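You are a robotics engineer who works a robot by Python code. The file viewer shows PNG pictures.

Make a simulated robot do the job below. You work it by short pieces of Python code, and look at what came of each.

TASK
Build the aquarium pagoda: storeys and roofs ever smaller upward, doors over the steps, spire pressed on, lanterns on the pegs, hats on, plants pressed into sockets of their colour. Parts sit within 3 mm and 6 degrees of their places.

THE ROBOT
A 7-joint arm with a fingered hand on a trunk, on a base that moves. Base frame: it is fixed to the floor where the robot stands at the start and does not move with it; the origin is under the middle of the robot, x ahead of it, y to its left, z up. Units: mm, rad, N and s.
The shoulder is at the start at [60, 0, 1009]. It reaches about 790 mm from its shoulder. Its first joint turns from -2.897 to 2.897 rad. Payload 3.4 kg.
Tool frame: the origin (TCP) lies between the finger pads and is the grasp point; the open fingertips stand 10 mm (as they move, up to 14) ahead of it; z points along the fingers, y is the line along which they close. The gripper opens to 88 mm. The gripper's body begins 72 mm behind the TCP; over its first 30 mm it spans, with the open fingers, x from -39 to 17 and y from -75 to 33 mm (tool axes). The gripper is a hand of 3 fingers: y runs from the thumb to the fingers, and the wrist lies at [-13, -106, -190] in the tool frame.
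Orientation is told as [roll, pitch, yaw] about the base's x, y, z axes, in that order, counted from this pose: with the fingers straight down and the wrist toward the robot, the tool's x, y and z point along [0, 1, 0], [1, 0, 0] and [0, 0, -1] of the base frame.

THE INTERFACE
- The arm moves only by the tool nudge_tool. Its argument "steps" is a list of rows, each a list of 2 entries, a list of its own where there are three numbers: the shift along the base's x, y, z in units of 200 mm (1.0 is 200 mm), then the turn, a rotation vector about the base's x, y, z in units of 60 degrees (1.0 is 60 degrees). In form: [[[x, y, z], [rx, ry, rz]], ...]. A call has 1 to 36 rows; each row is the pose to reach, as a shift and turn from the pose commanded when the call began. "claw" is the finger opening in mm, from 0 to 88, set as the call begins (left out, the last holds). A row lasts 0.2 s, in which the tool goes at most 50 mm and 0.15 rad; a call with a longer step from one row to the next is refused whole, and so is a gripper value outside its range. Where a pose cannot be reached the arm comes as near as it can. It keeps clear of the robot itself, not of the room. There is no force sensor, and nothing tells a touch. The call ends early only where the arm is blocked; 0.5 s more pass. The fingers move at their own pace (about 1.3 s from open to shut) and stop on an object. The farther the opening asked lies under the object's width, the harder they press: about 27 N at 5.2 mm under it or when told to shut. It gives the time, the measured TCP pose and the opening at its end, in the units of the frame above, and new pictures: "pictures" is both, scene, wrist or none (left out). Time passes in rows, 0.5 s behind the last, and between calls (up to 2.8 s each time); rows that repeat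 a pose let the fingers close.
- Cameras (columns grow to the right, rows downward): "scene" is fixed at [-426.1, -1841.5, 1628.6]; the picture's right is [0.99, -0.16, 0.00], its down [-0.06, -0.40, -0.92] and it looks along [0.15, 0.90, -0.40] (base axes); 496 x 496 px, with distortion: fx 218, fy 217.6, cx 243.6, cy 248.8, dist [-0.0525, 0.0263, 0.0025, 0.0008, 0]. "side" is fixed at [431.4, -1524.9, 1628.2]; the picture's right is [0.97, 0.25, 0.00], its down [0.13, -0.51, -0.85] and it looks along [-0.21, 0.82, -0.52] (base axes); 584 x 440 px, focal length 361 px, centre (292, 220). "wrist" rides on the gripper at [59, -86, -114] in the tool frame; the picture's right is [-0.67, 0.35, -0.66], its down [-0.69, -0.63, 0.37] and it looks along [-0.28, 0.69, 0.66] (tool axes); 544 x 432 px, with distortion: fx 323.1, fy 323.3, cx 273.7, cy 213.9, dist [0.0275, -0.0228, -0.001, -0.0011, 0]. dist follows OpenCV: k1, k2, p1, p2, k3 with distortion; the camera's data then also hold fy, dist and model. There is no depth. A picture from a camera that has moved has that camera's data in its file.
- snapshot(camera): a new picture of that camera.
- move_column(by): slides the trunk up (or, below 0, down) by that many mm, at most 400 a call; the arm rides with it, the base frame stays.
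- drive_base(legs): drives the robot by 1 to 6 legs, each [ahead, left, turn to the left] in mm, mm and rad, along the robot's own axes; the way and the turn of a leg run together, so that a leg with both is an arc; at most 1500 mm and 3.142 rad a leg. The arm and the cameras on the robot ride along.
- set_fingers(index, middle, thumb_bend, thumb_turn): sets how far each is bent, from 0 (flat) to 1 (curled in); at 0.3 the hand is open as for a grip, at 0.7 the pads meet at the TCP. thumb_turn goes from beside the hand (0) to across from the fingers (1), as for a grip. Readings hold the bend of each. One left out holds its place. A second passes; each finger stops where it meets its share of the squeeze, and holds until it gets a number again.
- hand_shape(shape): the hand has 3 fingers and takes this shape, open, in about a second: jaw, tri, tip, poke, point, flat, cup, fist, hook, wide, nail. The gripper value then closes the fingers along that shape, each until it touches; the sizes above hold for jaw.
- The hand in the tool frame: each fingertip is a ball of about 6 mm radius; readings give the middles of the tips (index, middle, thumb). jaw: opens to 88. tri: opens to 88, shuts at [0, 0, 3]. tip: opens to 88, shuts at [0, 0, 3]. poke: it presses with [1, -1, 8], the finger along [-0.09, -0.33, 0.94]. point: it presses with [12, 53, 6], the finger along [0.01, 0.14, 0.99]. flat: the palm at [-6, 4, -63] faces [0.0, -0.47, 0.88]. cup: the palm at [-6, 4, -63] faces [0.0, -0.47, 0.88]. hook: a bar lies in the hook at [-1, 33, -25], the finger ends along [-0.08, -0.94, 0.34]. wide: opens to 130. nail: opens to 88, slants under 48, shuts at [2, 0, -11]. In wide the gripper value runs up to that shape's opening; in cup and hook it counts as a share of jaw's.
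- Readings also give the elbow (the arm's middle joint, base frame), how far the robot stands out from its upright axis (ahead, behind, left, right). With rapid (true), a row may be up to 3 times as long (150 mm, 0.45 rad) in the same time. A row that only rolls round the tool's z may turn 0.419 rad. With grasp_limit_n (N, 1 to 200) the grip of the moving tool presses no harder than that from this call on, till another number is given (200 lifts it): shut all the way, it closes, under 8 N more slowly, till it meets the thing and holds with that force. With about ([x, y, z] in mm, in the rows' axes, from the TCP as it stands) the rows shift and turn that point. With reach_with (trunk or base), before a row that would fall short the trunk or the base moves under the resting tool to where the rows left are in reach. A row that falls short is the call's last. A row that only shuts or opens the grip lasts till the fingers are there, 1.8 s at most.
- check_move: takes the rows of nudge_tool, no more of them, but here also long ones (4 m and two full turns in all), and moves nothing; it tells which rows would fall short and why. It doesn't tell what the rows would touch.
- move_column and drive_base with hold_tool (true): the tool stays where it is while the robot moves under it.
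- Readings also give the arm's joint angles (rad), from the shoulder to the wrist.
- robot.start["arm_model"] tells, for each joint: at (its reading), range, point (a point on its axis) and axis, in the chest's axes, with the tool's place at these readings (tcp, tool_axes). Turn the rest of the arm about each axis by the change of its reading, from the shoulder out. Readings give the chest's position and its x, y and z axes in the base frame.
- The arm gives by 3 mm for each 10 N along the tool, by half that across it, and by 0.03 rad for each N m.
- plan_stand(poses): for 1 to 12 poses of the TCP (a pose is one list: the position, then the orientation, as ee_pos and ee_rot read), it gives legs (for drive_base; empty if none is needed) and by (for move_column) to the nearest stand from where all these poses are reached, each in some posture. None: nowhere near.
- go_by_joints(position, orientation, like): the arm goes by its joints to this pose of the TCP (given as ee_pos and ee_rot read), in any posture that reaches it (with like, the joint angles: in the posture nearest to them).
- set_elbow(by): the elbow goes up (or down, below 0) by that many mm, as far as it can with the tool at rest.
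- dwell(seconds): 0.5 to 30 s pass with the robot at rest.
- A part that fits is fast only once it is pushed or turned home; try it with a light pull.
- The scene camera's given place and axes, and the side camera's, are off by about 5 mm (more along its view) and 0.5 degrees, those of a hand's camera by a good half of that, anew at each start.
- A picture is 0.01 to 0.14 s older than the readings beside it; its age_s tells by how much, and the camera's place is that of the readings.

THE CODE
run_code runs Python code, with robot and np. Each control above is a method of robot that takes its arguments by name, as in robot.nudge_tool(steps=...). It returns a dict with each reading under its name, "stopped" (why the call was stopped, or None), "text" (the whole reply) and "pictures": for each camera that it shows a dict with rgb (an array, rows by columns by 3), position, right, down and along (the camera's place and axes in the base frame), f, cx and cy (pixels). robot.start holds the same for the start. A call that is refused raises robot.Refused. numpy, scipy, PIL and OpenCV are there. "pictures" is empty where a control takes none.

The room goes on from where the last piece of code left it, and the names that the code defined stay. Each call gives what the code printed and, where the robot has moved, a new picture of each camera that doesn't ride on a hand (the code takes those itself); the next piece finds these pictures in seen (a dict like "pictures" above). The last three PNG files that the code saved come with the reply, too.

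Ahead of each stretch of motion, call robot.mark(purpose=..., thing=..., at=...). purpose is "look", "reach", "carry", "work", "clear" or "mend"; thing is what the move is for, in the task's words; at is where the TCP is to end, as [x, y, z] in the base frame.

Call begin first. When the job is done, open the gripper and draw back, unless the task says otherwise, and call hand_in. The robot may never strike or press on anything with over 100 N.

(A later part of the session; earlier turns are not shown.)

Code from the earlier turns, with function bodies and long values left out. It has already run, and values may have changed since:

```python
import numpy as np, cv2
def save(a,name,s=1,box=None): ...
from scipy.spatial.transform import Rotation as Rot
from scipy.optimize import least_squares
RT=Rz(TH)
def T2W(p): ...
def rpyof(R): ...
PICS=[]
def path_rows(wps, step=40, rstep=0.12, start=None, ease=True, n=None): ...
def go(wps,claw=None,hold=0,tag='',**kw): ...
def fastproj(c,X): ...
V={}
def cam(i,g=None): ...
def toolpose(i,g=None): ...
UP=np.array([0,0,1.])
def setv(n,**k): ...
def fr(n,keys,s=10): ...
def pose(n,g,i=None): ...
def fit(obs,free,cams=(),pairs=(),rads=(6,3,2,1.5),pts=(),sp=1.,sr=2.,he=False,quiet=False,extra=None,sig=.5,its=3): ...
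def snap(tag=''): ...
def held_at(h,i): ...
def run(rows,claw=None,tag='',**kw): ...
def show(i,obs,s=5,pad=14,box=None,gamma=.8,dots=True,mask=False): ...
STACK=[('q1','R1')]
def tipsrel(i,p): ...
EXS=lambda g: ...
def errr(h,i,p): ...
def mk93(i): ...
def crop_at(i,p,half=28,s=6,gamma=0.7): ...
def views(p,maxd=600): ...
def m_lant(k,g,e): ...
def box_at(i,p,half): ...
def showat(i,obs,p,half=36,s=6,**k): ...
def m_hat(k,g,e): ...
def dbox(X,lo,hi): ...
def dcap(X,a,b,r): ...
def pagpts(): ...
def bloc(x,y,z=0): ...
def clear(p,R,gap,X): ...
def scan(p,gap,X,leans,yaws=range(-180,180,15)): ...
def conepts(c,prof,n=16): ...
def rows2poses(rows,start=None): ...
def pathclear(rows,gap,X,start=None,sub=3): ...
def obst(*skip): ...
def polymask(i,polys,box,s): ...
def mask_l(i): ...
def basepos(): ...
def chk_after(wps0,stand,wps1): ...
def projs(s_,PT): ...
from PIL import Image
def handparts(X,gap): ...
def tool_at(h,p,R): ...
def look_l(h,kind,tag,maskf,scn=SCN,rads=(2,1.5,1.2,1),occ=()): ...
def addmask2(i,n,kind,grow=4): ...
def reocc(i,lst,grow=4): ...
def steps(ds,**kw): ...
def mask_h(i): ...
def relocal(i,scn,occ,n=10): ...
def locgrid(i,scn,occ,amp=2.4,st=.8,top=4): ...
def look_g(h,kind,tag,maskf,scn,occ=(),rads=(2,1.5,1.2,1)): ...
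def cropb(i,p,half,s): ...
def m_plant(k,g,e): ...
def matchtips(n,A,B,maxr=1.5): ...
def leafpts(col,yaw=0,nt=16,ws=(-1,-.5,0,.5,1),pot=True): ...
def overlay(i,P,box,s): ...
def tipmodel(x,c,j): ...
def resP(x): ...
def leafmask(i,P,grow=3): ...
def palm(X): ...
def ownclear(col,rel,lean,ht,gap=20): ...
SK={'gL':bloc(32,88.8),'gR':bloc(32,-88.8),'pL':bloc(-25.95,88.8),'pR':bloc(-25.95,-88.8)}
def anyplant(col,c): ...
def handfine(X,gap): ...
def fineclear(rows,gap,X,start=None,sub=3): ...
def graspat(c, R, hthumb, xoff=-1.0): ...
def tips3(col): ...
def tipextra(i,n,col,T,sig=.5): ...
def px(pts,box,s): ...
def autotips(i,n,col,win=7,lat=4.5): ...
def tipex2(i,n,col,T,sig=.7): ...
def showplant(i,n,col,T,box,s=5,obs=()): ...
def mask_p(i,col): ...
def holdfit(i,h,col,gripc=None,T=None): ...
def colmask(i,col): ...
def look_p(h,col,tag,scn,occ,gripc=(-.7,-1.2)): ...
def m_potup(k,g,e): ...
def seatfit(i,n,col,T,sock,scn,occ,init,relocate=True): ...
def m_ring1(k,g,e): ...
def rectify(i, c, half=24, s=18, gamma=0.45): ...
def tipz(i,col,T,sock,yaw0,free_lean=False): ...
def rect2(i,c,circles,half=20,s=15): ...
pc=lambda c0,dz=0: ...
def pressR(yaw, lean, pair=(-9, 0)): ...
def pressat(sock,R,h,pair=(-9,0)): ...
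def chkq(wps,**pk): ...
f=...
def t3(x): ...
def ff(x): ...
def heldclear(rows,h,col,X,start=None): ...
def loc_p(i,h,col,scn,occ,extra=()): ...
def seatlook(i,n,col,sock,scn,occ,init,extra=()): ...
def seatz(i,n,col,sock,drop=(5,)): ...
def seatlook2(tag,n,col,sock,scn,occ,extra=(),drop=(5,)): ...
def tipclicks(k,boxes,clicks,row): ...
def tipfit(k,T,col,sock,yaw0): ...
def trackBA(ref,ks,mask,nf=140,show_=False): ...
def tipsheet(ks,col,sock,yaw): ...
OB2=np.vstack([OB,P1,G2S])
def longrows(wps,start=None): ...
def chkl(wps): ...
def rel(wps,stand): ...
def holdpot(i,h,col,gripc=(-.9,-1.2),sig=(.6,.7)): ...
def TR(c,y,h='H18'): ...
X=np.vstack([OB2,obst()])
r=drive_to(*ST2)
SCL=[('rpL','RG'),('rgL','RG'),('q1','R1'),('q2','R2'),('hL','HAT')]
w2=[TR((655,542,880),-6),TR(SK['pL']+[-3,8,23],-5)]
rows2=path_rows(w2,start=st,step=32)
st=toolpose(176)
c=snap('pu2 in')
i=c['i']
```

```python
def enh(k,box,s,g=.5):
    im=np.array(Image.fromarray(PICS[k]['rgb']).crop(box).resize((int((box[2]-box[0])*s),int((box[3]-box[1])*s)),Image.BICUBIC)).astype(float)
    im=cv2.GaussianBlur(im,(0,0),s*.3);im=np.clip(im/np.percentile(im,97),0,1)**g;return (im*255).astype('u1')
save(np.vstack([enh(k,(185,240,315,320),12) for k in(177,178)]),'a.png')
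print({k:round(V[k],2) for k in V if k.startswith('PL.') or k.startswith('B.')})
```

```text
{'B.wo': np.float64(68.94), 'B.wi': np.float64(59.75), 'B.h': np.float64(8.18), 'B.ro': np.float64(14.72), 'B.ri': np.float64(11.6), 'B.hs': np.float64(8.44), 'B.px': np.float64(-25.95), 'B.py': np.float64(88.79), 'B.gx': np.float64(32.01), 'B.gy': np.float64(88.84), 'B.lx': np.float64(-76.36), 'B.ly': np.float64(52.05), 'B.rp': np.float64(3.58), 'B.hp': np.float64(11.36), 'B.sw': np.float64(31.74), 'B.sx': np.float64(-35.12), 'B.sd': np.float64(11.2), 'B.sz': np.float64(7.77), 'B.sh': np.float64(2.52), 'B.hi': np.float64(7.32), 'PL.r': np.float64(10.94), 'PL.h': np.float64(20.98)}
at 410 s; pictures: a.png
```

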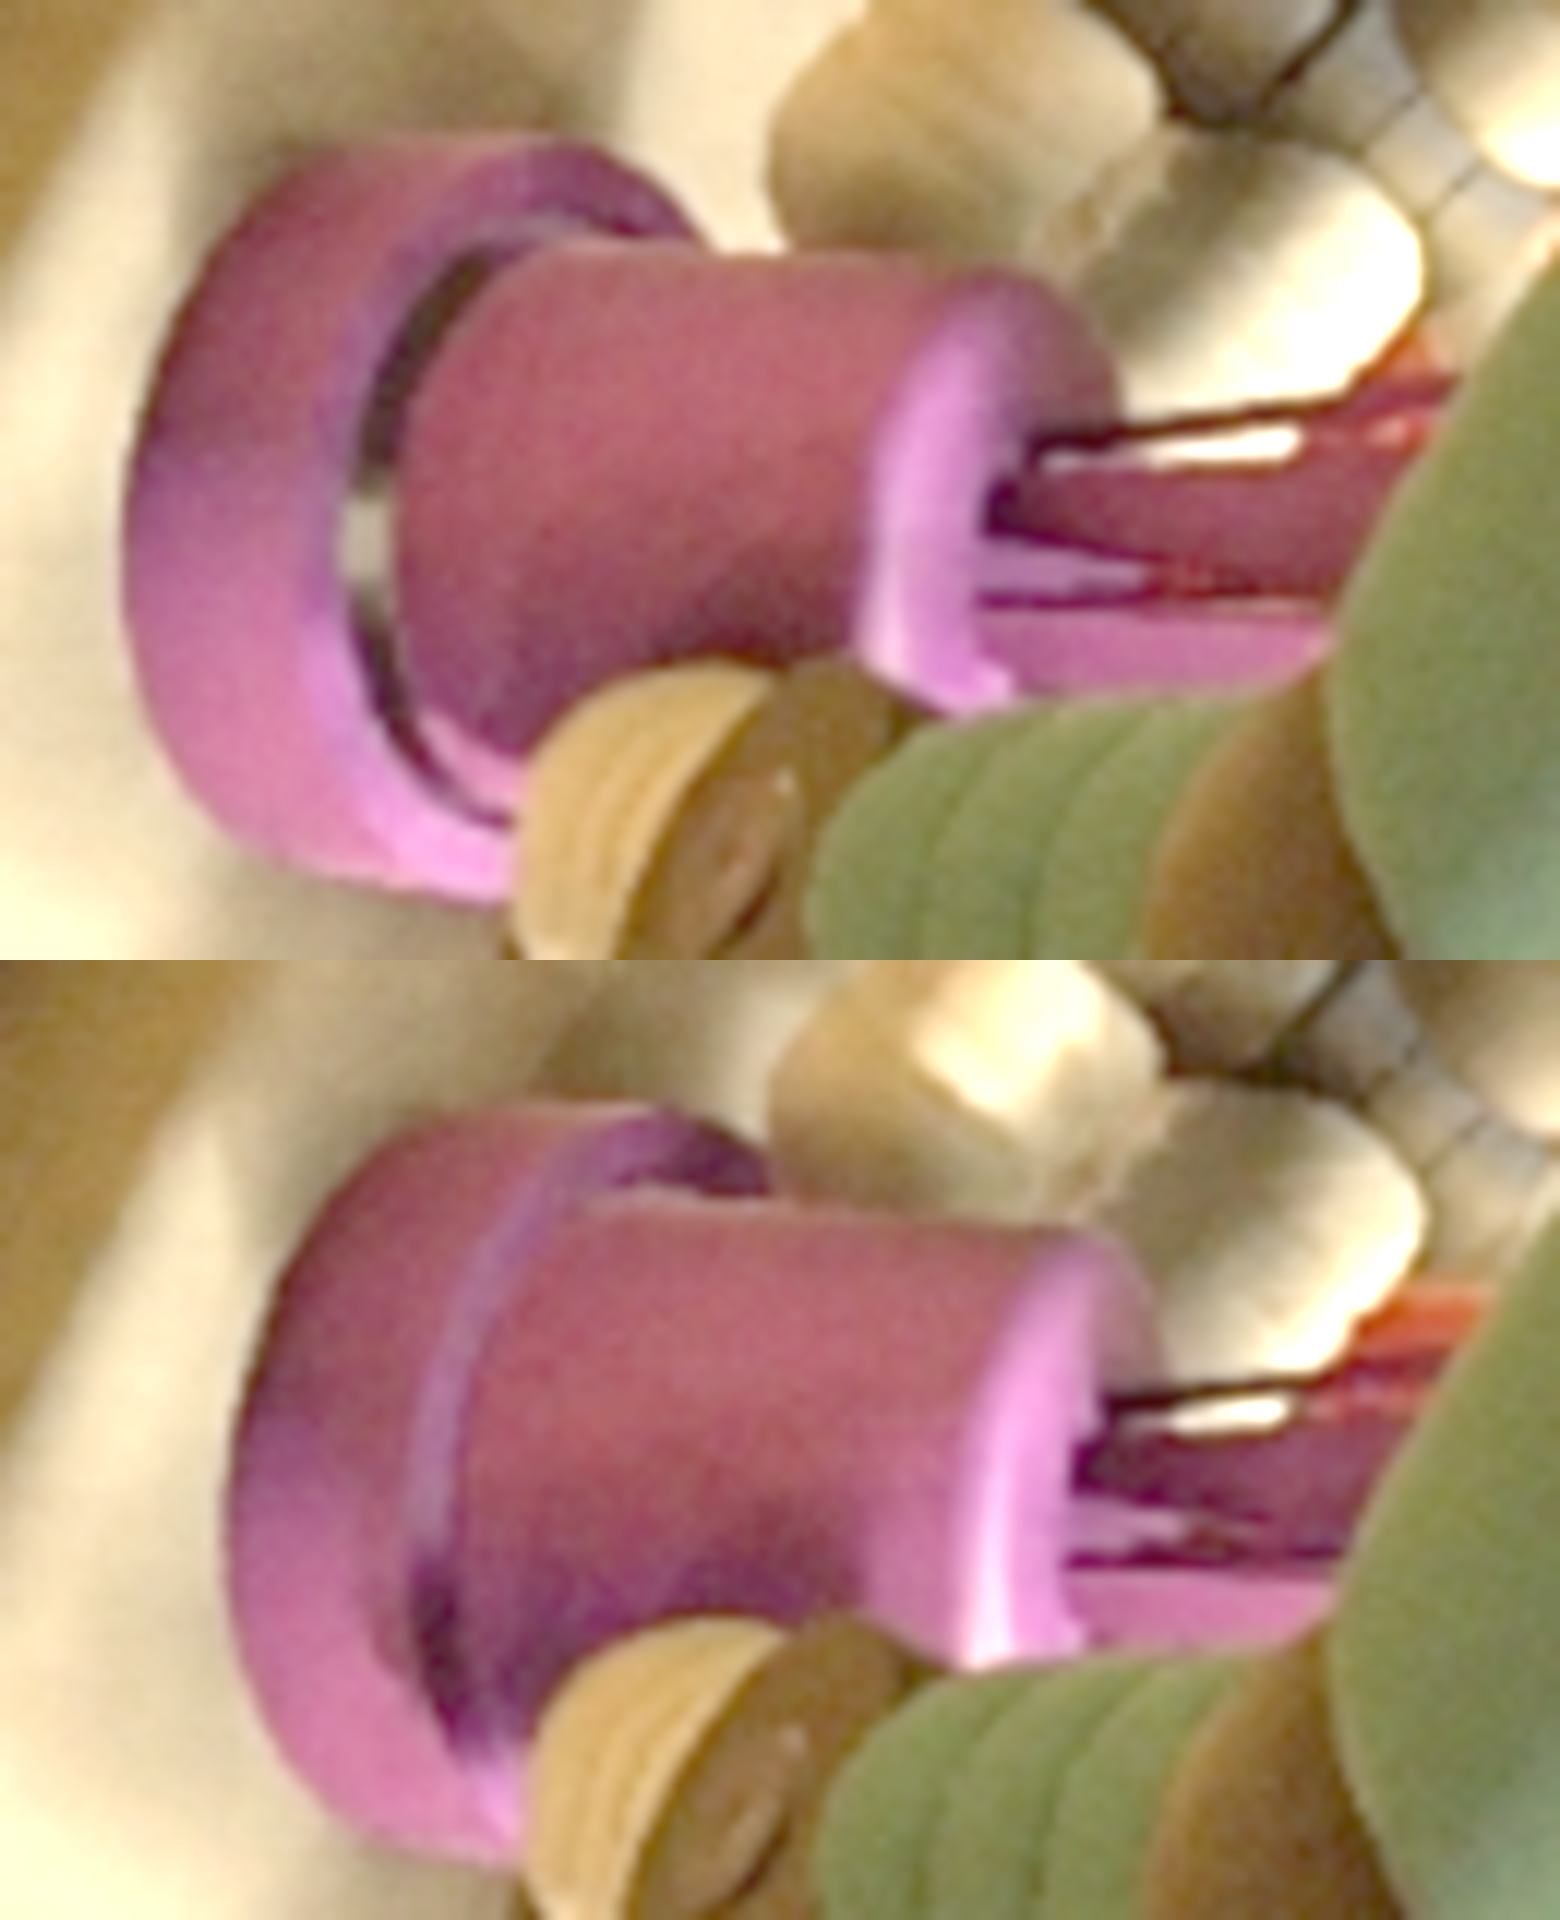

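```python
BOXP=(205,250,305,320)
def grid(im,box,s):
    im=im.copy()
    for x in range(box[0],box[2],10): cv2.putText(im,str(x),(int((x-box[0]+.5)*s),12),0,.4,(255,255,255),1);im[14:22,int((x-box[0]+.5)*s)]=255
    return im
a=[enh(k,BOXP,9.5) for k in(172,174,175,176,177,178)]
save(np.vstack([np.hstack(a[0:2]),np.hstack(a[2:4]),np.hstack(a[4:6])]),'a.png')
```

```text
at 410 s; pictures: a.png
```

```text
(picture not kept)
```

```python
def PK(off,s=9.38,box=BOXP,**k): return {n:(np.array(v,float)-off)/s+box[:2]-.5 for n,v in k.items()}
CL={172:PK((0,0),b=[(116,300),(135,185),(175,110),(130,440)],n=[(492,350),(505,240),(530,160),(497,460)],f=[(688,210),(665,140),(665,460)],s=[(280,77),(540,95),(250,517),(500,548)]),
174:PK((938,0),b=[(1042,335),(1062,215),(1110,130),(1062,460)],n=[(1415,370),(1432,260),(1462,180)],f=[(1622,235),(1595,165)],s=[(1210,92),(1480,112)]),
175:PK((0,657),b=[(118,990),(135,880),(180,795),(140,1110)],n=[(490,1020),(503,920),(535,830)],f=[(697,885),(672,815)],s=[(280,754),(550,768)]),
177:PK((0,1313),b=[(122,1640),(140,1530),(180,1455)],n=[(488,1680),(500,1575),(535,1480)],f=[(692,1540),(665,1475)],s=[(280,1410),(550,1425)]),
178:PK((938,1313),b=[(1110,1640),(1130,1530),(1175,1445)],n=[(1505,1680),(1515,1570),(1545,1480)],f=[(1663,1535),(1643,1475)],s=[(1270,1402),(1560,1428)])}
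PZ=dict(b=0.,n=19.5,f=20.6)
def potres(i,q,Rq,C,Z=None):
    Z=Z or PZ;c=cam(i);tp_,Rt=toolpose(i);e=(tp_+Rt@[59,-86,-114.]-q)@Rq;a0=np.arctan2(e[1],e[0]);r=10.94;out=[]
    def sd(U,poly):
        A,B=poly[:-1],poly[1:];d=B-A;o=[]
        for u in U:
            t=np.clip(((u-A)*d).sum(1)/(d*d).sum(1),0,1);E=u-(A+t[:,None]*d);k=np.argmin((E*E).sum(1));o.append((E[k,0]*d[k,1]-E[k,1]*d[k,0])/np.linalg.norm(d[k]))
        return o
    t=np.linspace(-1.55,1.55,50)
    for n,rr,da in(('b',r,0),('n',r,0),('f',r-.4,np.pi)):
        if n in C: out+=sd(C[n],fastproj(c,q+np.c_[rr*np.cos(a0+da+t),rr*np.sin(a0+da+t),0*t+Z[n]]@Rq.T))
    da=np.arccos(r/np.hypot(*e[:2]));L=[fastproj(c,q+np.array([[r*np.cos(a0+s*da),r*np.sin(a0+s*da),z] for z in(-5,26)])@Rq.T) for s in(1,-1)]
    for u in C.get('s',[]): out.append(min((sd([u],l)[0] for l in L),key=abs))
    return np.array(out)
def f(x): return np.r_[potres(172,pose('pu2b',V)[0]+x[:3],np.eye(3),CL[172],dict(b=x[3],n=x[4],f=x[5]))/.3,x[:3]/.3,(x[3:]-[0,19.5,20.6])/2]
r=least_squares(f,[0,0,0,0,19.5,20.6]);print(r.x.round(2),(r.fun*.3).round(1));PZ=dict(b=r.x[3],n=r.x[4],f=r.x[5])
def potfit(i,h,C,gripc=None,store=False):
    ft=np.array(PICS[i]['read']['fingertips']);keys=[h+'.'+s for s in('x','y','z','rx','ry')];tp_,Rt=toolpose(i);B=tp_+ft@Rt.T
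    def f(x):
        G=dict(V);G.update(zip(keys,x));q,Rq=pose(h,G,i);b=(B-q)@Rq
        return np.r_[potres(i,q,Rq,C)/.35,(np.hypot(b[:,0],b[:,1])-15.9)/.7]
    r=least_squares(f,[V[k] for k in keys]);Cv=np.linalg.inv(r.jac.T@r.jac)
    G=dict(V);G.update(zip(keys,r.x));q,Rq=pose(h,G,i);b=(B-q)@Rq
    print(i,r.x.round(1),np.sqrt(np.diag(Cv)).round(1),'rms %.2f'%np.sqrt(np.mean((r.fun[:-3]*.35)**2)),'pos',q.round(1),'lean',np.degrees(Rq[:2,2]).round(1),'ball r',np.hypot(b[:,0],b[:,1]).round(1),'h',b[:,2].round(1))
    if store: V.update(zip(keys,map(float,r.x)))
for k in(174,175,177,178): potfit(k,'H18',CL[k])
print(SK['pL'])
```

```text
Traceback (most recent call last):
  File "code270", line 2, in <module>
    CL={172:PK((0,0),b=[(116,300),(135,185),(175,110),(130,440)],n=[(492,350),(505,240),(530,160),(497,460)],f=[(688,210),(665,140),(665,460)],s=[(280,77),(540,95),(250,517),(500,548)]),
            ~~^^^^^^^^^^^^^^^^^^^^^^^^^^^^^^^^^^^^^^^^^^^^^^^^^^^^^^^^^^^^^^^^^^^^^^^^^^^^^^^^^^^^^^^^^^^^^^^^^^^^^^^^^^^^^^^^^^^^^^^^^^^^^^^^^^^^^^^^^^^^^^^^^^^^^^^^^^^^^^^^^^^^^^^^^^^
  File "code270", line 1, in PK
    def PK(off,s=9.38,box=BOXP,**k): return {n:(np.array(v,float)-off)/s+box[:2]-.5 for n,v in k.items()}
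                                               ~~~~~~~~~~~~~~~~~~~~~~~^~
ValueError: operands could not be broadcast together with shapes (3,2) (4,2)
at 410 s; pictures: none, as the robot has not moved
```

```python
def PK(off,zoom=9.38,box=BOXP,**k): return {n:(np.array(v,float)-off)/zoom+box[:2]-.5 for n,v in k.items()}
CL={172:PK((0,0),b=[(116,300),(135,185),(175,110),(130,440)],n=[(492,350),(505,240),(530,160),(497,460)],f=[(688,210),(665,140),(665,460)],s=[(280,77),(540,95),(250,517),(500,548)]),
174:PK((938,0),b=[(1042,335),(1062,215),(1110,130),(1062,460)],n=[(1415,370),(1432,260),(1462,180)],f=[(1622,235),(1595,165)],s=[(1210,92),(1480,112)]),
175:PK((0,657),b=[(118,990),(135,880),(180,795),(140,1110)],n=[(490,1020),(503,920),(535,830)],f=[(697,885),(672,815)],s=[(280,754),(550,768)]),
177:PK((0,1313),b=[(122,1640),(140,1530),(180,1455)],n=[(488,1680),(500,1575),(535,1480)],f=[(692,1540),(665,1475)],s=[(280,1410),(550,1425)]),
178:PK((938,1313),b=[(1110,1640),(1130,1530),(1175,1445)],n=[(1505,1680),(1515,1570),(1545,1480)],f=[(1663,1535),(1643,1475)],s=[(1270,1402),(1560,1428)])}
PZ=dict(b=0.,n=19.5,f=20.6)
def potres(i,q,Rq,C,Z=None):
    Z=Z or PZ;c=cam(i);tp_,Rt=toolpose(i);e=(tp_+Rt@[59,-86,-114.]-q)@Rq;a0=np.arctan2(e[1],e[0]);r=10.94;out=[]
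    def sd(U,poly):
        A,B=poly[:-1],poly[1:];d=B-A;o=[]
        for u in U:
            t=np.clip(((u-A)*d).sum(1)/(d*d).sum(1),0,1);E=u-(A+t[:,None]*d);k=np.argmin((E*E).sum(1));o.append((E[k,0]*d[k,1]-E[k,1]*d[k,0])/np.linalg.norm(d[k]))
        return o
    t=np.linspace(-1.55,1.55,50)
    for n,rr,da in(('b',r,0),('n',r,0),('f',r-.4,np.pi)):
        if n in C: out+=sd(C[n],fastproj(c,q+np.c_[rr*np.cos(a0+da+t),rr*np.sin(a0+da+t),0*t+Z[n]]@Rq.T))
    da=np.arccos(r/np.hypot(*e[:2]));L=[fastproj(c,q+np.array([[r*np.cos(a0+s*da),r*np.sin(a0+s*da),z] for z in(-5,26)])@Rq.T) for s in(1,-1)]
    for u in C.get('s',[]): out.append(min((sd([u],l)[0] for l in L),key=abs))
    return np.array(out)
def f(x): return np.r_[potres(172,pose('pu2b',V)[0]+x[:3],np.eye(3),CL[172],dict(b=x[3],n=x[4],f=x[5]))/.3,x[:3]/.3,(x[3:]-[0,19.5,20.6])/2]
r=least_squares(f,[0,0,0,0,19.5,20.6]);print(r.x.round(2),(r.fun*.3).round(1));PZ=dict(b=r.x[3],n=r.x[4],f=r.x[5])
def potfit(i,h,C,gripc=None,store=False):
    ft=np.array(PICS[i]['read']['fingertips']);keys=[h+'.'+s for s in('x','y','z','rx','ry')];tp_,Rt=toolpose(i);B=tp_+ft@Rt.T
    def f(x):
        G=dict(V);G.update(zip(keys,x));q,Rq=pose(h,G,i);b=(B-q)@Rq
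        return np.r_[potres(i,q,Rq,C)/.35,(np.hypot(b[:,0],b[:,1])-15.9)/.7]
    r=least_squares(f,[V[k] for k in keys]);Cv=np.linalg.inv(r.jac.T@r.jac)
    G=dict(V);G.update(zip(keys,r.x));q,Rq=pose(h,G,i);b=(B-q)@Rq
    print(i,r.x.round(1),np.sqrt(np.diag(Cv)).round(1),'rms %.2f'%np.sqrt(np.mean((r.fun[:-3]*.35)**2)),'pos',q.round(1),'lean',np.degrees(Rq[:2,2]).round(1),'ball r',np.hypot(b[:,0],b[:,1]).round(1),'h',b[:,2].round(1))
    if store: V.update(zip(keys,map(float,r.x)))
for k in(174,175,177,178): potfit(k,'H18',CL[k])
print(SK['pL'])
```

```text
[ 0.3 -0.1  0.  -0.2 20.2 20.4] [ 0.5 -0.2 -0.5  0.1  0.4 -0.1 -0.7  0.3  0.1  0.  -0.2 -0.7 -0.5 -0.2  0.6  0.3 -0.1  0.  -0.   0.1 -0. ]
174 [ -1.1   5.7 -17.2  28.1  -0.1] [0.3 0.2 0.4 0.5 0.7] rms 0.17 pos [ 703.1 -644.8  827.3] lean [-0.4  0.7] ball r [15.6 15.5 15.8] h [13.8 19.9 16.7]
175 [ -1.1   5.  -16.6  26.5   0.2] [0.3 0.2 0.4 0.5 0.7] rms 0.26 pos [568.7 515.5 941.5] lean [ 1.7 -0.1] ball r [15.5 15.4 15.9] h [13.1 18.9 15.8]
177 [ -1.    4.8 -17.2  26.5   0.4] [0.4 0.2 0.4 0.5 0.7] rms 0.27 pos [708.9 499.4 807.9] lean [ 2.3 -3.1] ball r [15.5 15.1 16.1] h [13.6 19.4 16.1]
178 [ -0.6   4.1 -15.5  31.3   3.4] [0.4 0.2 0.4 0.5 0.6] rms 0.39 pos [708.6 500.7 806. ] lean [ 4.9 -8.1] ball r [15.  14.6 16. ] h [11.8 18.4 13. ]
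[708.6 500.7 799.6]
at 410 s; pictures: none, as the robot has not moved
```

```python
potfit(178,'H18',CL[178],store=True)
st=toolpose(178);q,Rq=held_at('H18',178)
goal=q+[.5,-.65,1.8+1.3]
pt,Rt_=TR(goal,-5);print(pt-st[0],np.degrees(rpyof(Rt_)))
mid=(st[0]+[0,0,2.2],st[1])
rows=path_rows([mid],start=st,n=1)
w=Rot.from_matrix(Rt_@st[1].T).as_rotvec()*.92
for t in(.33,.67,1):
    Rk=Rot.from_rotvec(w*t).as_matrix();foot=q+(goal-q)*np.array([t,t,.7+.3*t]);pk=foot+Rk@(st[0]-q)
    rows.append([(RT@(pk-st[0])/200).tolist(),(RT@w*t/np.radians(60)).tolist()])
pathclear(rows,18,OB2,start=st)
robot.mark(purpose='mend',thing='purple plant',at=T2W(pk).tolist())
run(rows)
c=snap('pu2 upright');i=c['i'];mask_p(i,'P');loc_p(i,'H18','P',SCL,list(STACK));errr('H18',i,SK['pL'])
BOXQ=(185,235,315,330);save(enh(i,BOXQ,12),'a.png')
```

```text
178 [ -0.6   4.1 -15.5  31.3   3.4] [0.4 0.2 0.4 0.5 0.6] rms 0.39 pos [708.6 500.7 806. ] lean [ 4.9 -8.1] ball r [15.  14.6 16. ] h [11.8 18.4 13. ]
[-0.9  1.6  2.7] [-31.3  -3.2  -4.1]
clearance 24m 24m 25m 25m
t 411.1 tcpT [707.1 506.6 822.8] rpyT(deg) [-30.4  -2.8  -4.2] gap 17.6 baseT [205.4 402.5] 0.4 q [-1.159, 0.742, -0.763, 1.873, -0.71, 0.494, 1.134] elbowT [ 358.5  568.1 1182.1] chest z 1006.3
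pic 179
loc [70, 70, 70, 70] [ 0.7 -1.  -0.  -3.6  0.2  0.1] 3.4s
held - target [-0.1  0.7  8.7] lean [ 0.3 -0.8] cam corr [ 0.7 -1.  -0.  -3.6  0.2  0.1]
at 411 s; pictures: scene, side, a.png
```

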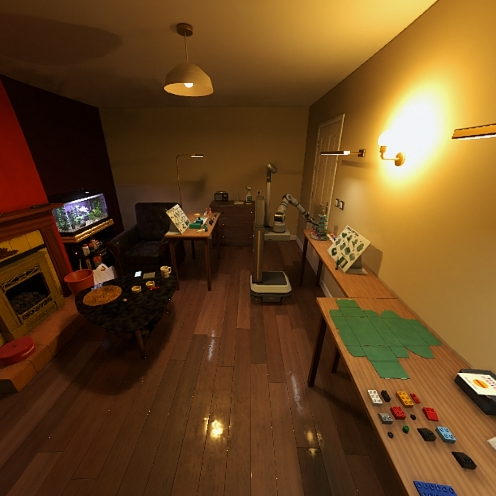

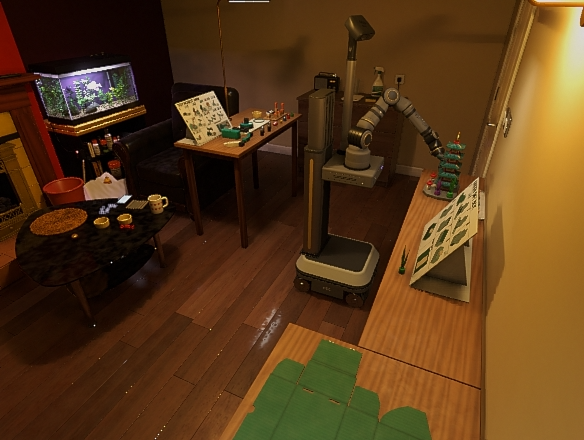

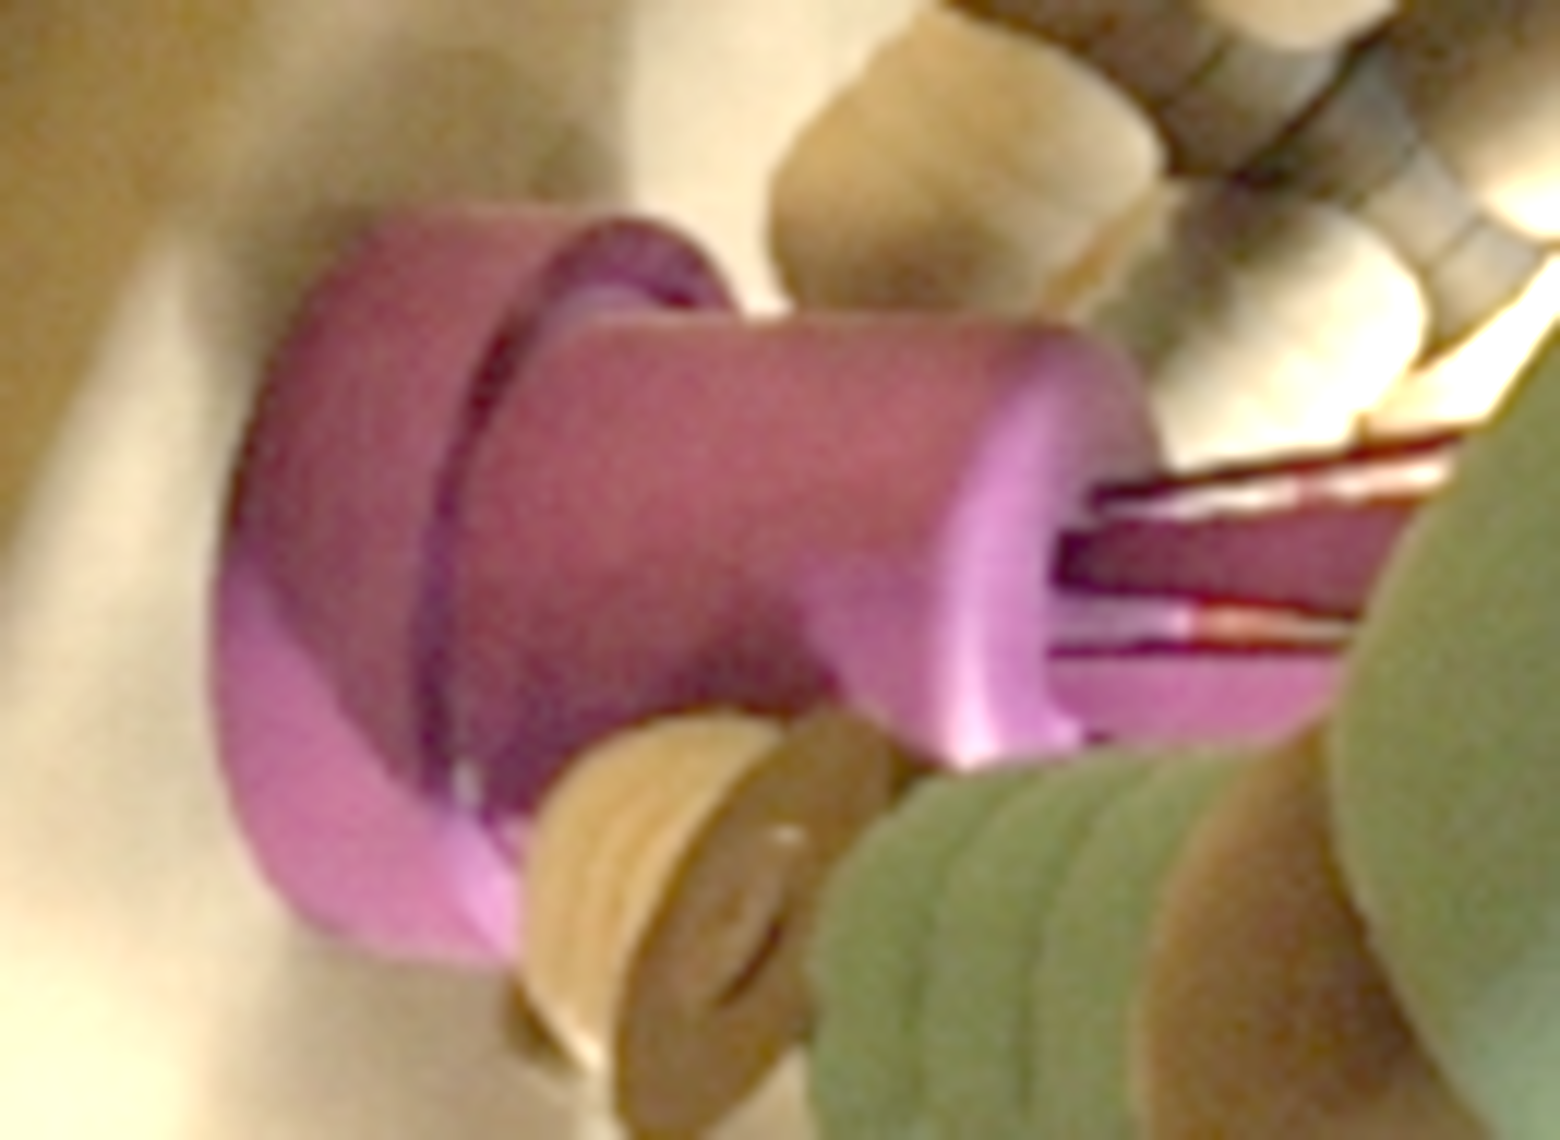

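```python
CL[179]=PK((0,0),12,BOXQ,b=[(447,690),(462,520),(500,420),(550,350)],n=[(940,680),(950,510),(1000,380)],f=[(1170,470),(1140,385)],s=[(640,312),(1020,320)])
potfit(179,'H18',CL[179],store=True);errr('H18',179,SK['pL'])
def ringfit(i,n):
    s=[V[n+'.'+a] for a in 'xyz'];setv('rtmp',x=s[0],y=s[1],z=s[2],rx=0,ry=0,yaw=0)
    oc=PICS[i]['occ'];print(type(oc),list(oc)[:8] if isinstance(oc,dict) else '')
    old=s;fit([(i,n,'RG')],{**fr(n,'x y z',1.5)},rads=(1.5,1,1));new=pose(n,V)[0].copy()
    for a,v in zip('xyz',old): V[n+'.'+a]=v
    return new
rp=ringfit(179,'rpL');print(rp-SK['pL']);print('pot - ring',held_at('H18',179)[0]-rp)
save(show(179,[('rpL','RG'),('H18','PL')],s=10,box=BOXQ),'a.png')
```

```text
179 [ -0.8   3.3 -15.8  27.    2.8] [0.3 0.2 0.4 0.5 0.6] rms 0.32 pos [708.2 500.5 808.4] lean [0.1 3.5] ball r [15.3 15.1 15.7] h [12.2 17.9 13.3]
held - target [-0.3 -0.2  8.8] lean [0.1 3.5] cam corr [ 0.7 -1.  -0.  -3.6  0.2  0.1]
<class 'dict'> ['H18', 'q5', 'p5', 'q4', 'p4', 'q3', 'p3', 'q2']
rpL.x=707.89(0.3) rpL.y=501.75(0.5) rpL.z=800.38(0.4)
179:rpL:29/0.19
[-0.7  1.1  0.8]
pot - ring [ 0.3 -1.3  8. ]
box (185, 235, 315, 330) s 10
at 411 s; pictures: a.png
```

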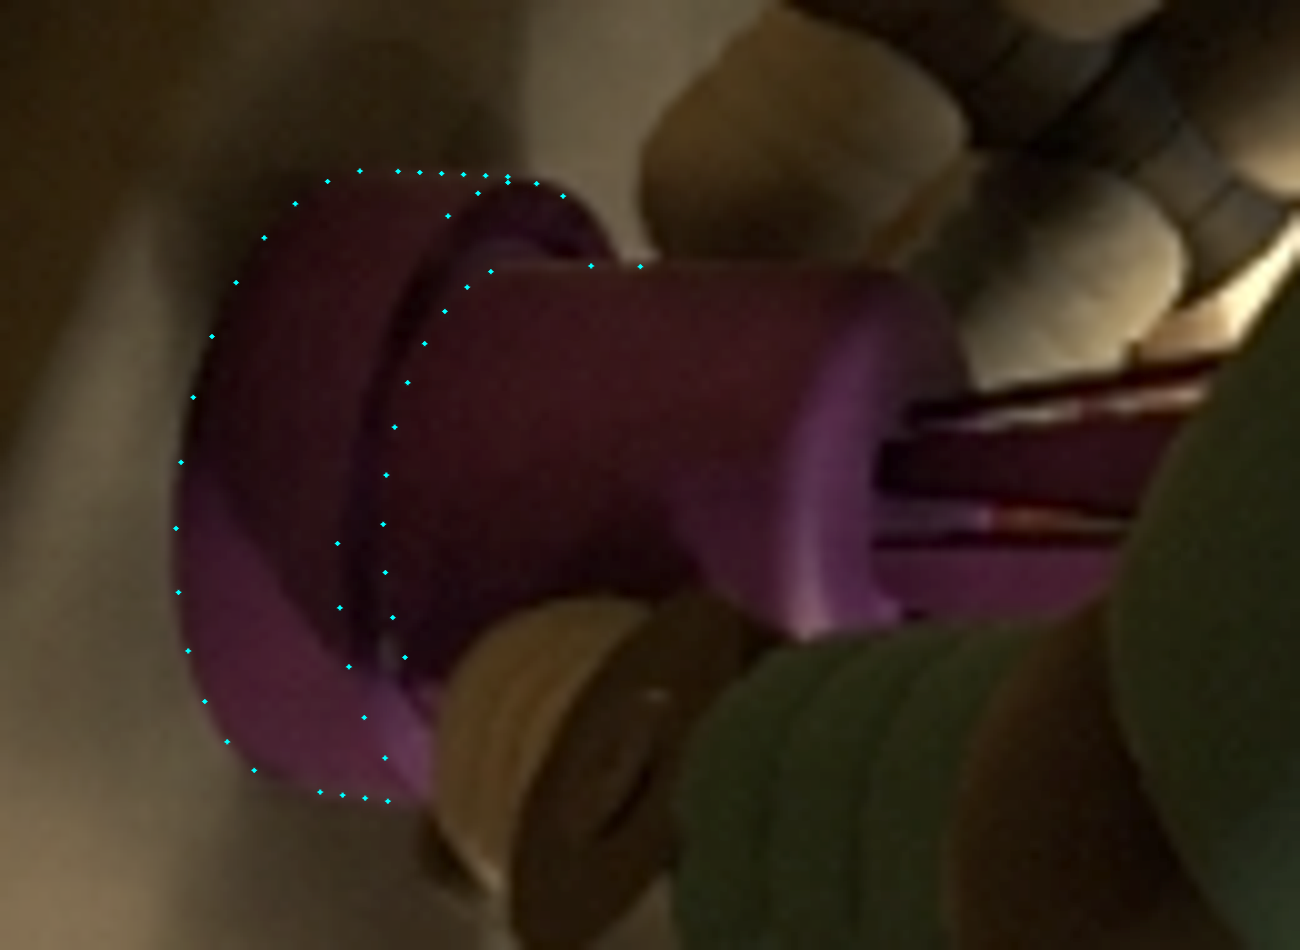

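```python
st=toolpose(179);q,Rq=held_at('H18',179)
def footrows(st,q,seq):
    rows=[]
    for d,w in seq:
        w=np.radians(w);pk=q+np.array(d,float)+Rot.from_rotvec(w).as_matrix()@(st[0]-q)
        rows.append([(RT@(pk-st[0])/200).tolist(),(RT@w/np.radians(60)).tolist()])
    return rows
robot.mark(purpose='carry',thing='purple plant',at=T2W(st[0]-[0,0,5]).tolist())
run(footrows(st,q,[((0,.35,-.2),(2.6,0,0)),((0,.35,-1.5),(2.6,0,0)),((0,.35,-3.2),(2.6,0,0)),((0,.35,-5),(2.6,0,0))]))
c=snap('pu2 in2');i=c['i'];mask_p(i,'P');loc_p(i,'H18','P',SCL,list(STACK));errr('H18',i,SK['pL'])
save(enh(i,BOXQ,12),'a.png')
```

```text
t 412.2 tcpT [709.8 504.9 819.7] rpyT(deg) [-27.9  -2.7  -4.2] gap 17.7 baseT [205.4 402.4] 0.4 q [-1.145, 0.731, -0.763, 1.89, -0.705, 0.45, 1.143] elbowT [ 359.2  564.5 1181.2] chest z 1006.3
pic 180
loc [58, 58, 58, 58] [-0.6 -1.3  1.  -5.5 -1.3 -0.2] 3.1s
held - target [ 0.  -0.9  4.9] lean [0.  1.2] cam corr [-0.6 -1.3  1.  -5.5 -1.3 -0.2]
at 412 s; pictures: scene, side, a.png
```

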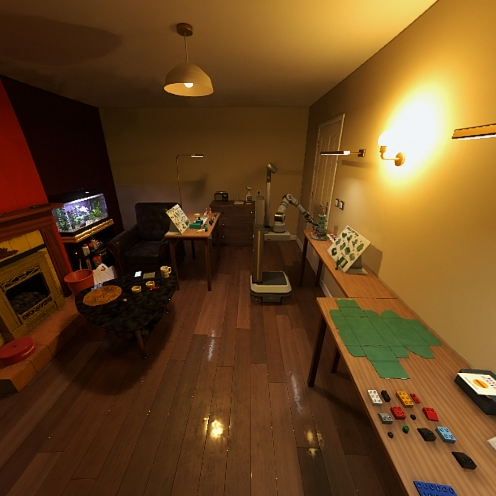

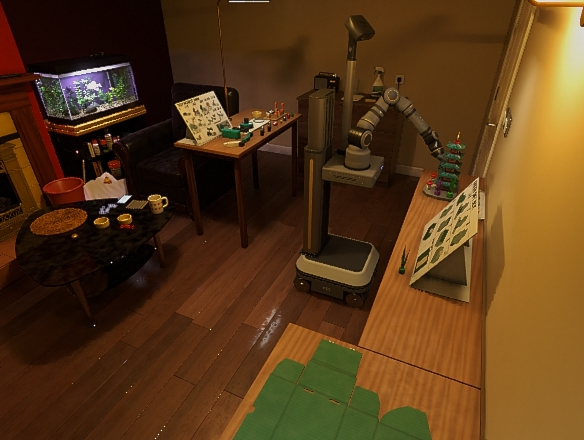

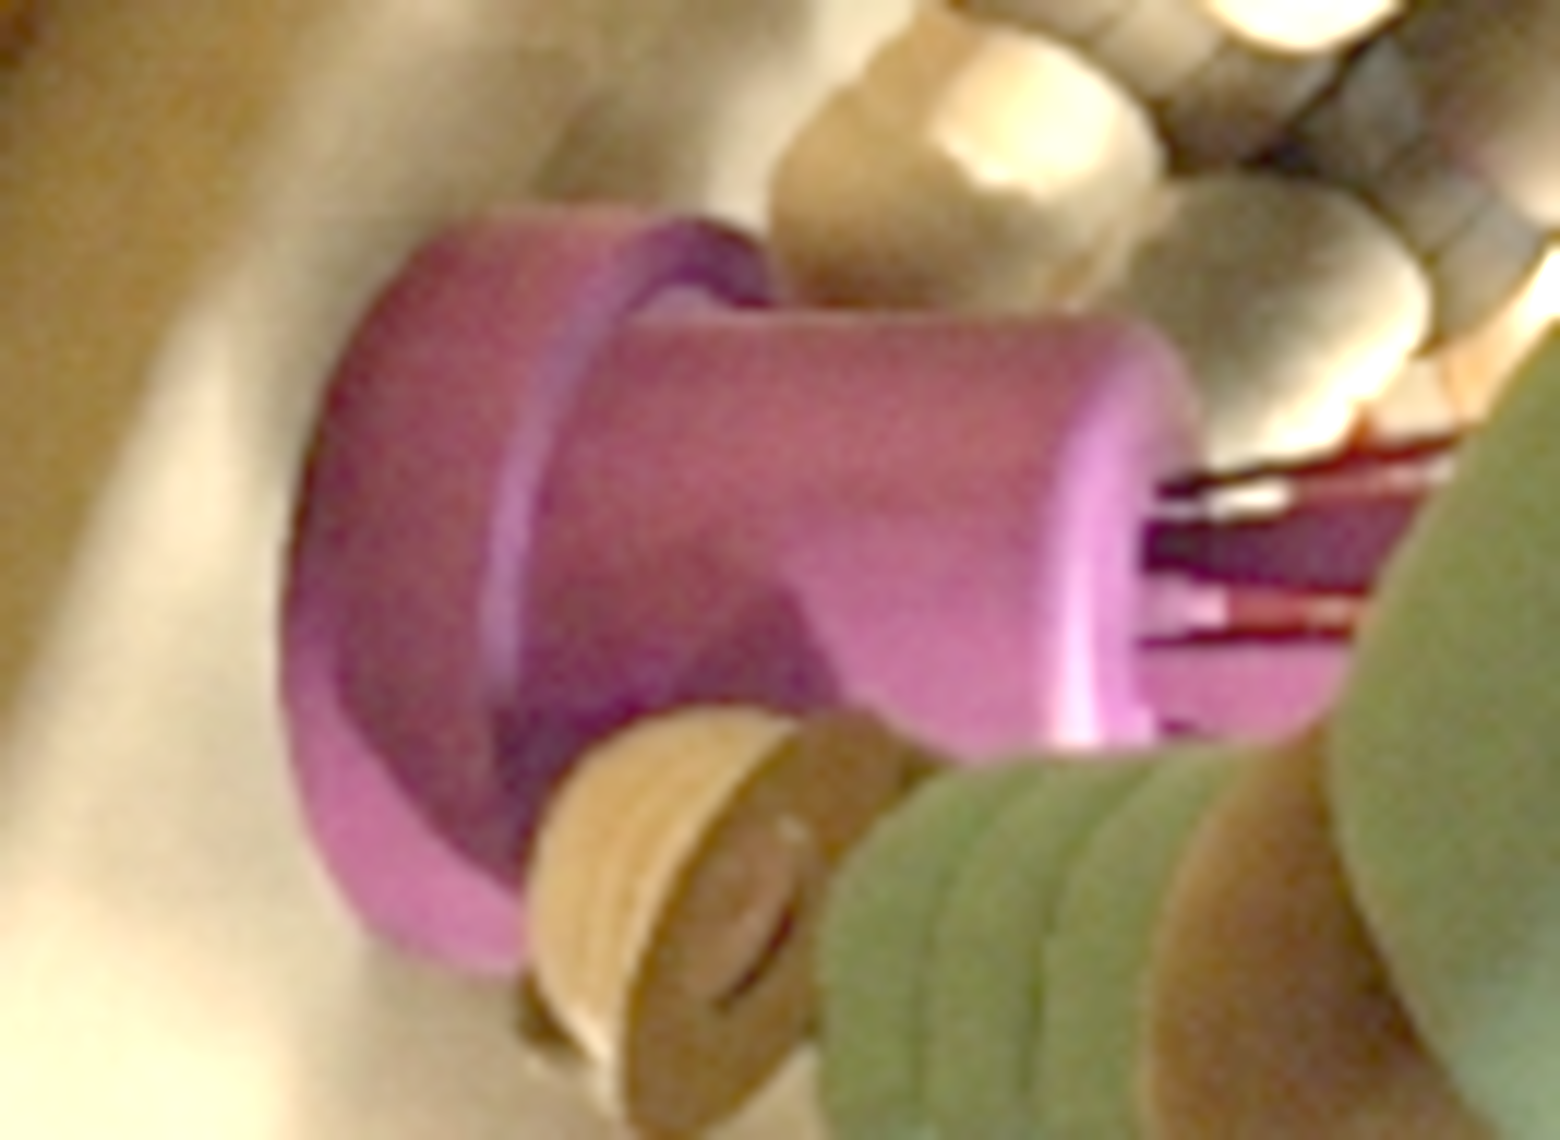

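```python
CL[180]=PK((0,0),12,BOXQ,b=[(520,640),(535,500),(570,395),(620,325)],n=[(1047,660),(1055,470),(1090,375)],f=[(1205,450),(1180,370)],s=[(760,307),(1090,320)])
potfit(180,'H18',CL[180],store=True);errr('H18',180,SK['pL'])
rp=ringfit(180,'rpL');print(rp-SK['pL']);q,Rq=held_at('H18',180);print('pot - ring',q-rp)
tp_,Rt=toolpose(180);los=q-(tp_+Rt@[59,-86,-114.]);print(los/np.linalg.norm(los),np.linalg.norm(los))
aw=los*[1,1,0];aw/=np.linalg.norm(aw)
for nm,s_ in(('near',-1),('far',1)):
    e=aw-Rq[:,2]*(aw@Rq[:,2]);e/=np.linalg.norm(e);E=q+s_*10.94*e
    print(nm,'edge rel socket',((E-SK['pL'])@aw).round(2),(E-SK['pL'])[2].round(2),'rel ring fit',((E-rp)@aw).round(2),(E-rp)[2].round(2))
# circles of the ring as they should show
t=np.linspace(0,6.28,90);C=lambda r,z:rp+np.c_[r*np.cos(t),r*np.sin(t),0*t+z]
im=enh(180,BOXQ,12)
for P_,col in((C(11.6,8.44),(0,255,255)),(C(14.72,8.44),(255,255,0)),(q+np.c_[10.94*np.cos(t),10.94*np.sin(t),0*t]@Rq.T,(0,255,0))):
    for a in fastproj(cam(180),P_): cv2.circle(im,(int((a[0]-BOXQ[0]+.5)*12),int((a[1]-BOXQ[1]+.5)*12)),3,col,-1)
save(im,'a.png')
```

```text
180 [ -1.    2.9 -13.7  31.8   8. ] [0.3 0.2 0.4 0.5 0.6] rms 0.37 pos [708.3 500.4 806.7] lean [ 4.5 -4.1] ball r [15.  14.8 16.3] h [10.6 16.   9.6]
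held - target [-0.3 -0.2  7.1] lean [ 4.5 -4.1] cam corr [-0.6 -1.3  1.  -5.5 -1.3 -0.2]
<class 'dict'> ['H18', 'q5', 'p5', 'q4', 'p4', 'q3', 'p3', 'q2']
rpL.x=707.92(0.4) rpL.y=501.52(0.5) rpL.z=800.26(0.5)
180:rpL:24/0.15
[-0.6  0.8  0.7]
pot - ring [ 0.4 -1.1  6.4]
[ 0.5 -0.7 -0.5] 163.28727126275726
near edge rel socket -10.85 8.19 rel ring fit -9.79 7.53
far edge rel socket 10.91 5.91 rel ring fit 11.97 5.26
at 412 s; pictures: a.png
```

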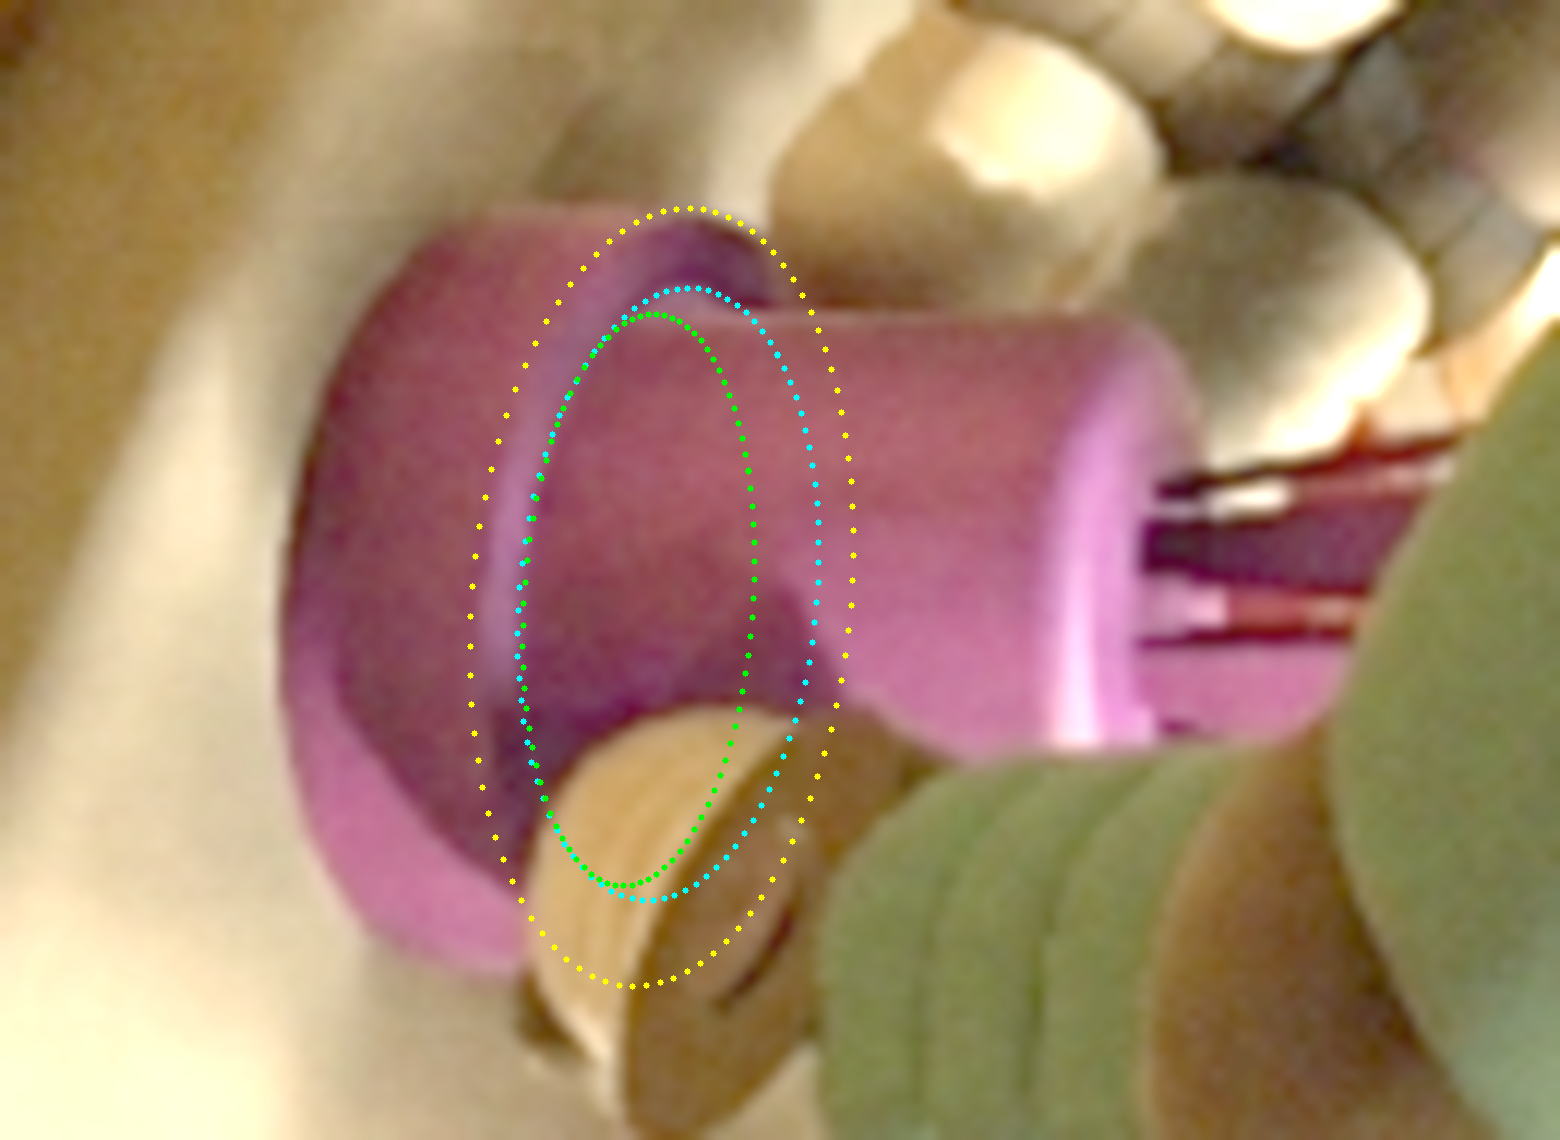

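```python
st=toolpose(180);g=q+Rq[:,2]*11.5
ax=np.cross(UP,aw)   # turning about this tips the top away from the camera
robot.mark(purpose='mend',thing='purple plant',at=T2W(st[0]+aw*1.3+[0,0,.7]).tolist())
run(footrows(st,g,[((0,0,1.2),ax*2),((0,0,1.9),ax*3.2),(aw*1.3+[0,0,1.9],ax*3.2)]))
c=snap('pu2 slid');i=c['i'];mask_p(i,'P');loc_p(i,'H18','P',SCL,list(STACK));errr('H18',i,SK['pL'])
save(enh(i,BOXQ,12),'a.png')
```

```text
t 413.1 tcpT [709.  505.6 819.5] rpyT(deg) [-25.5  -0.9  -4.4] gap 17.5 baseT [205.4 402.5] 0.4 q [-1.082, 0.688, -0.717, 1.888, -0.674, 0.442, 1.08] elbowT [ 363.   552.4 1189.1] chest z 1006.2
pic 181
loc [58, 57, 58, 54] [ 0.6 -1.9  0.7 -2.   1.2  0.8] 2.9s
held - target [-0.3 -0.3  7.4] lean [ 6.3 -6.7] cam corr [ 0.6 -1.9  0.7 -2.   1.2  0.8]
at 413 s; pictures: scene, side, a.png
```

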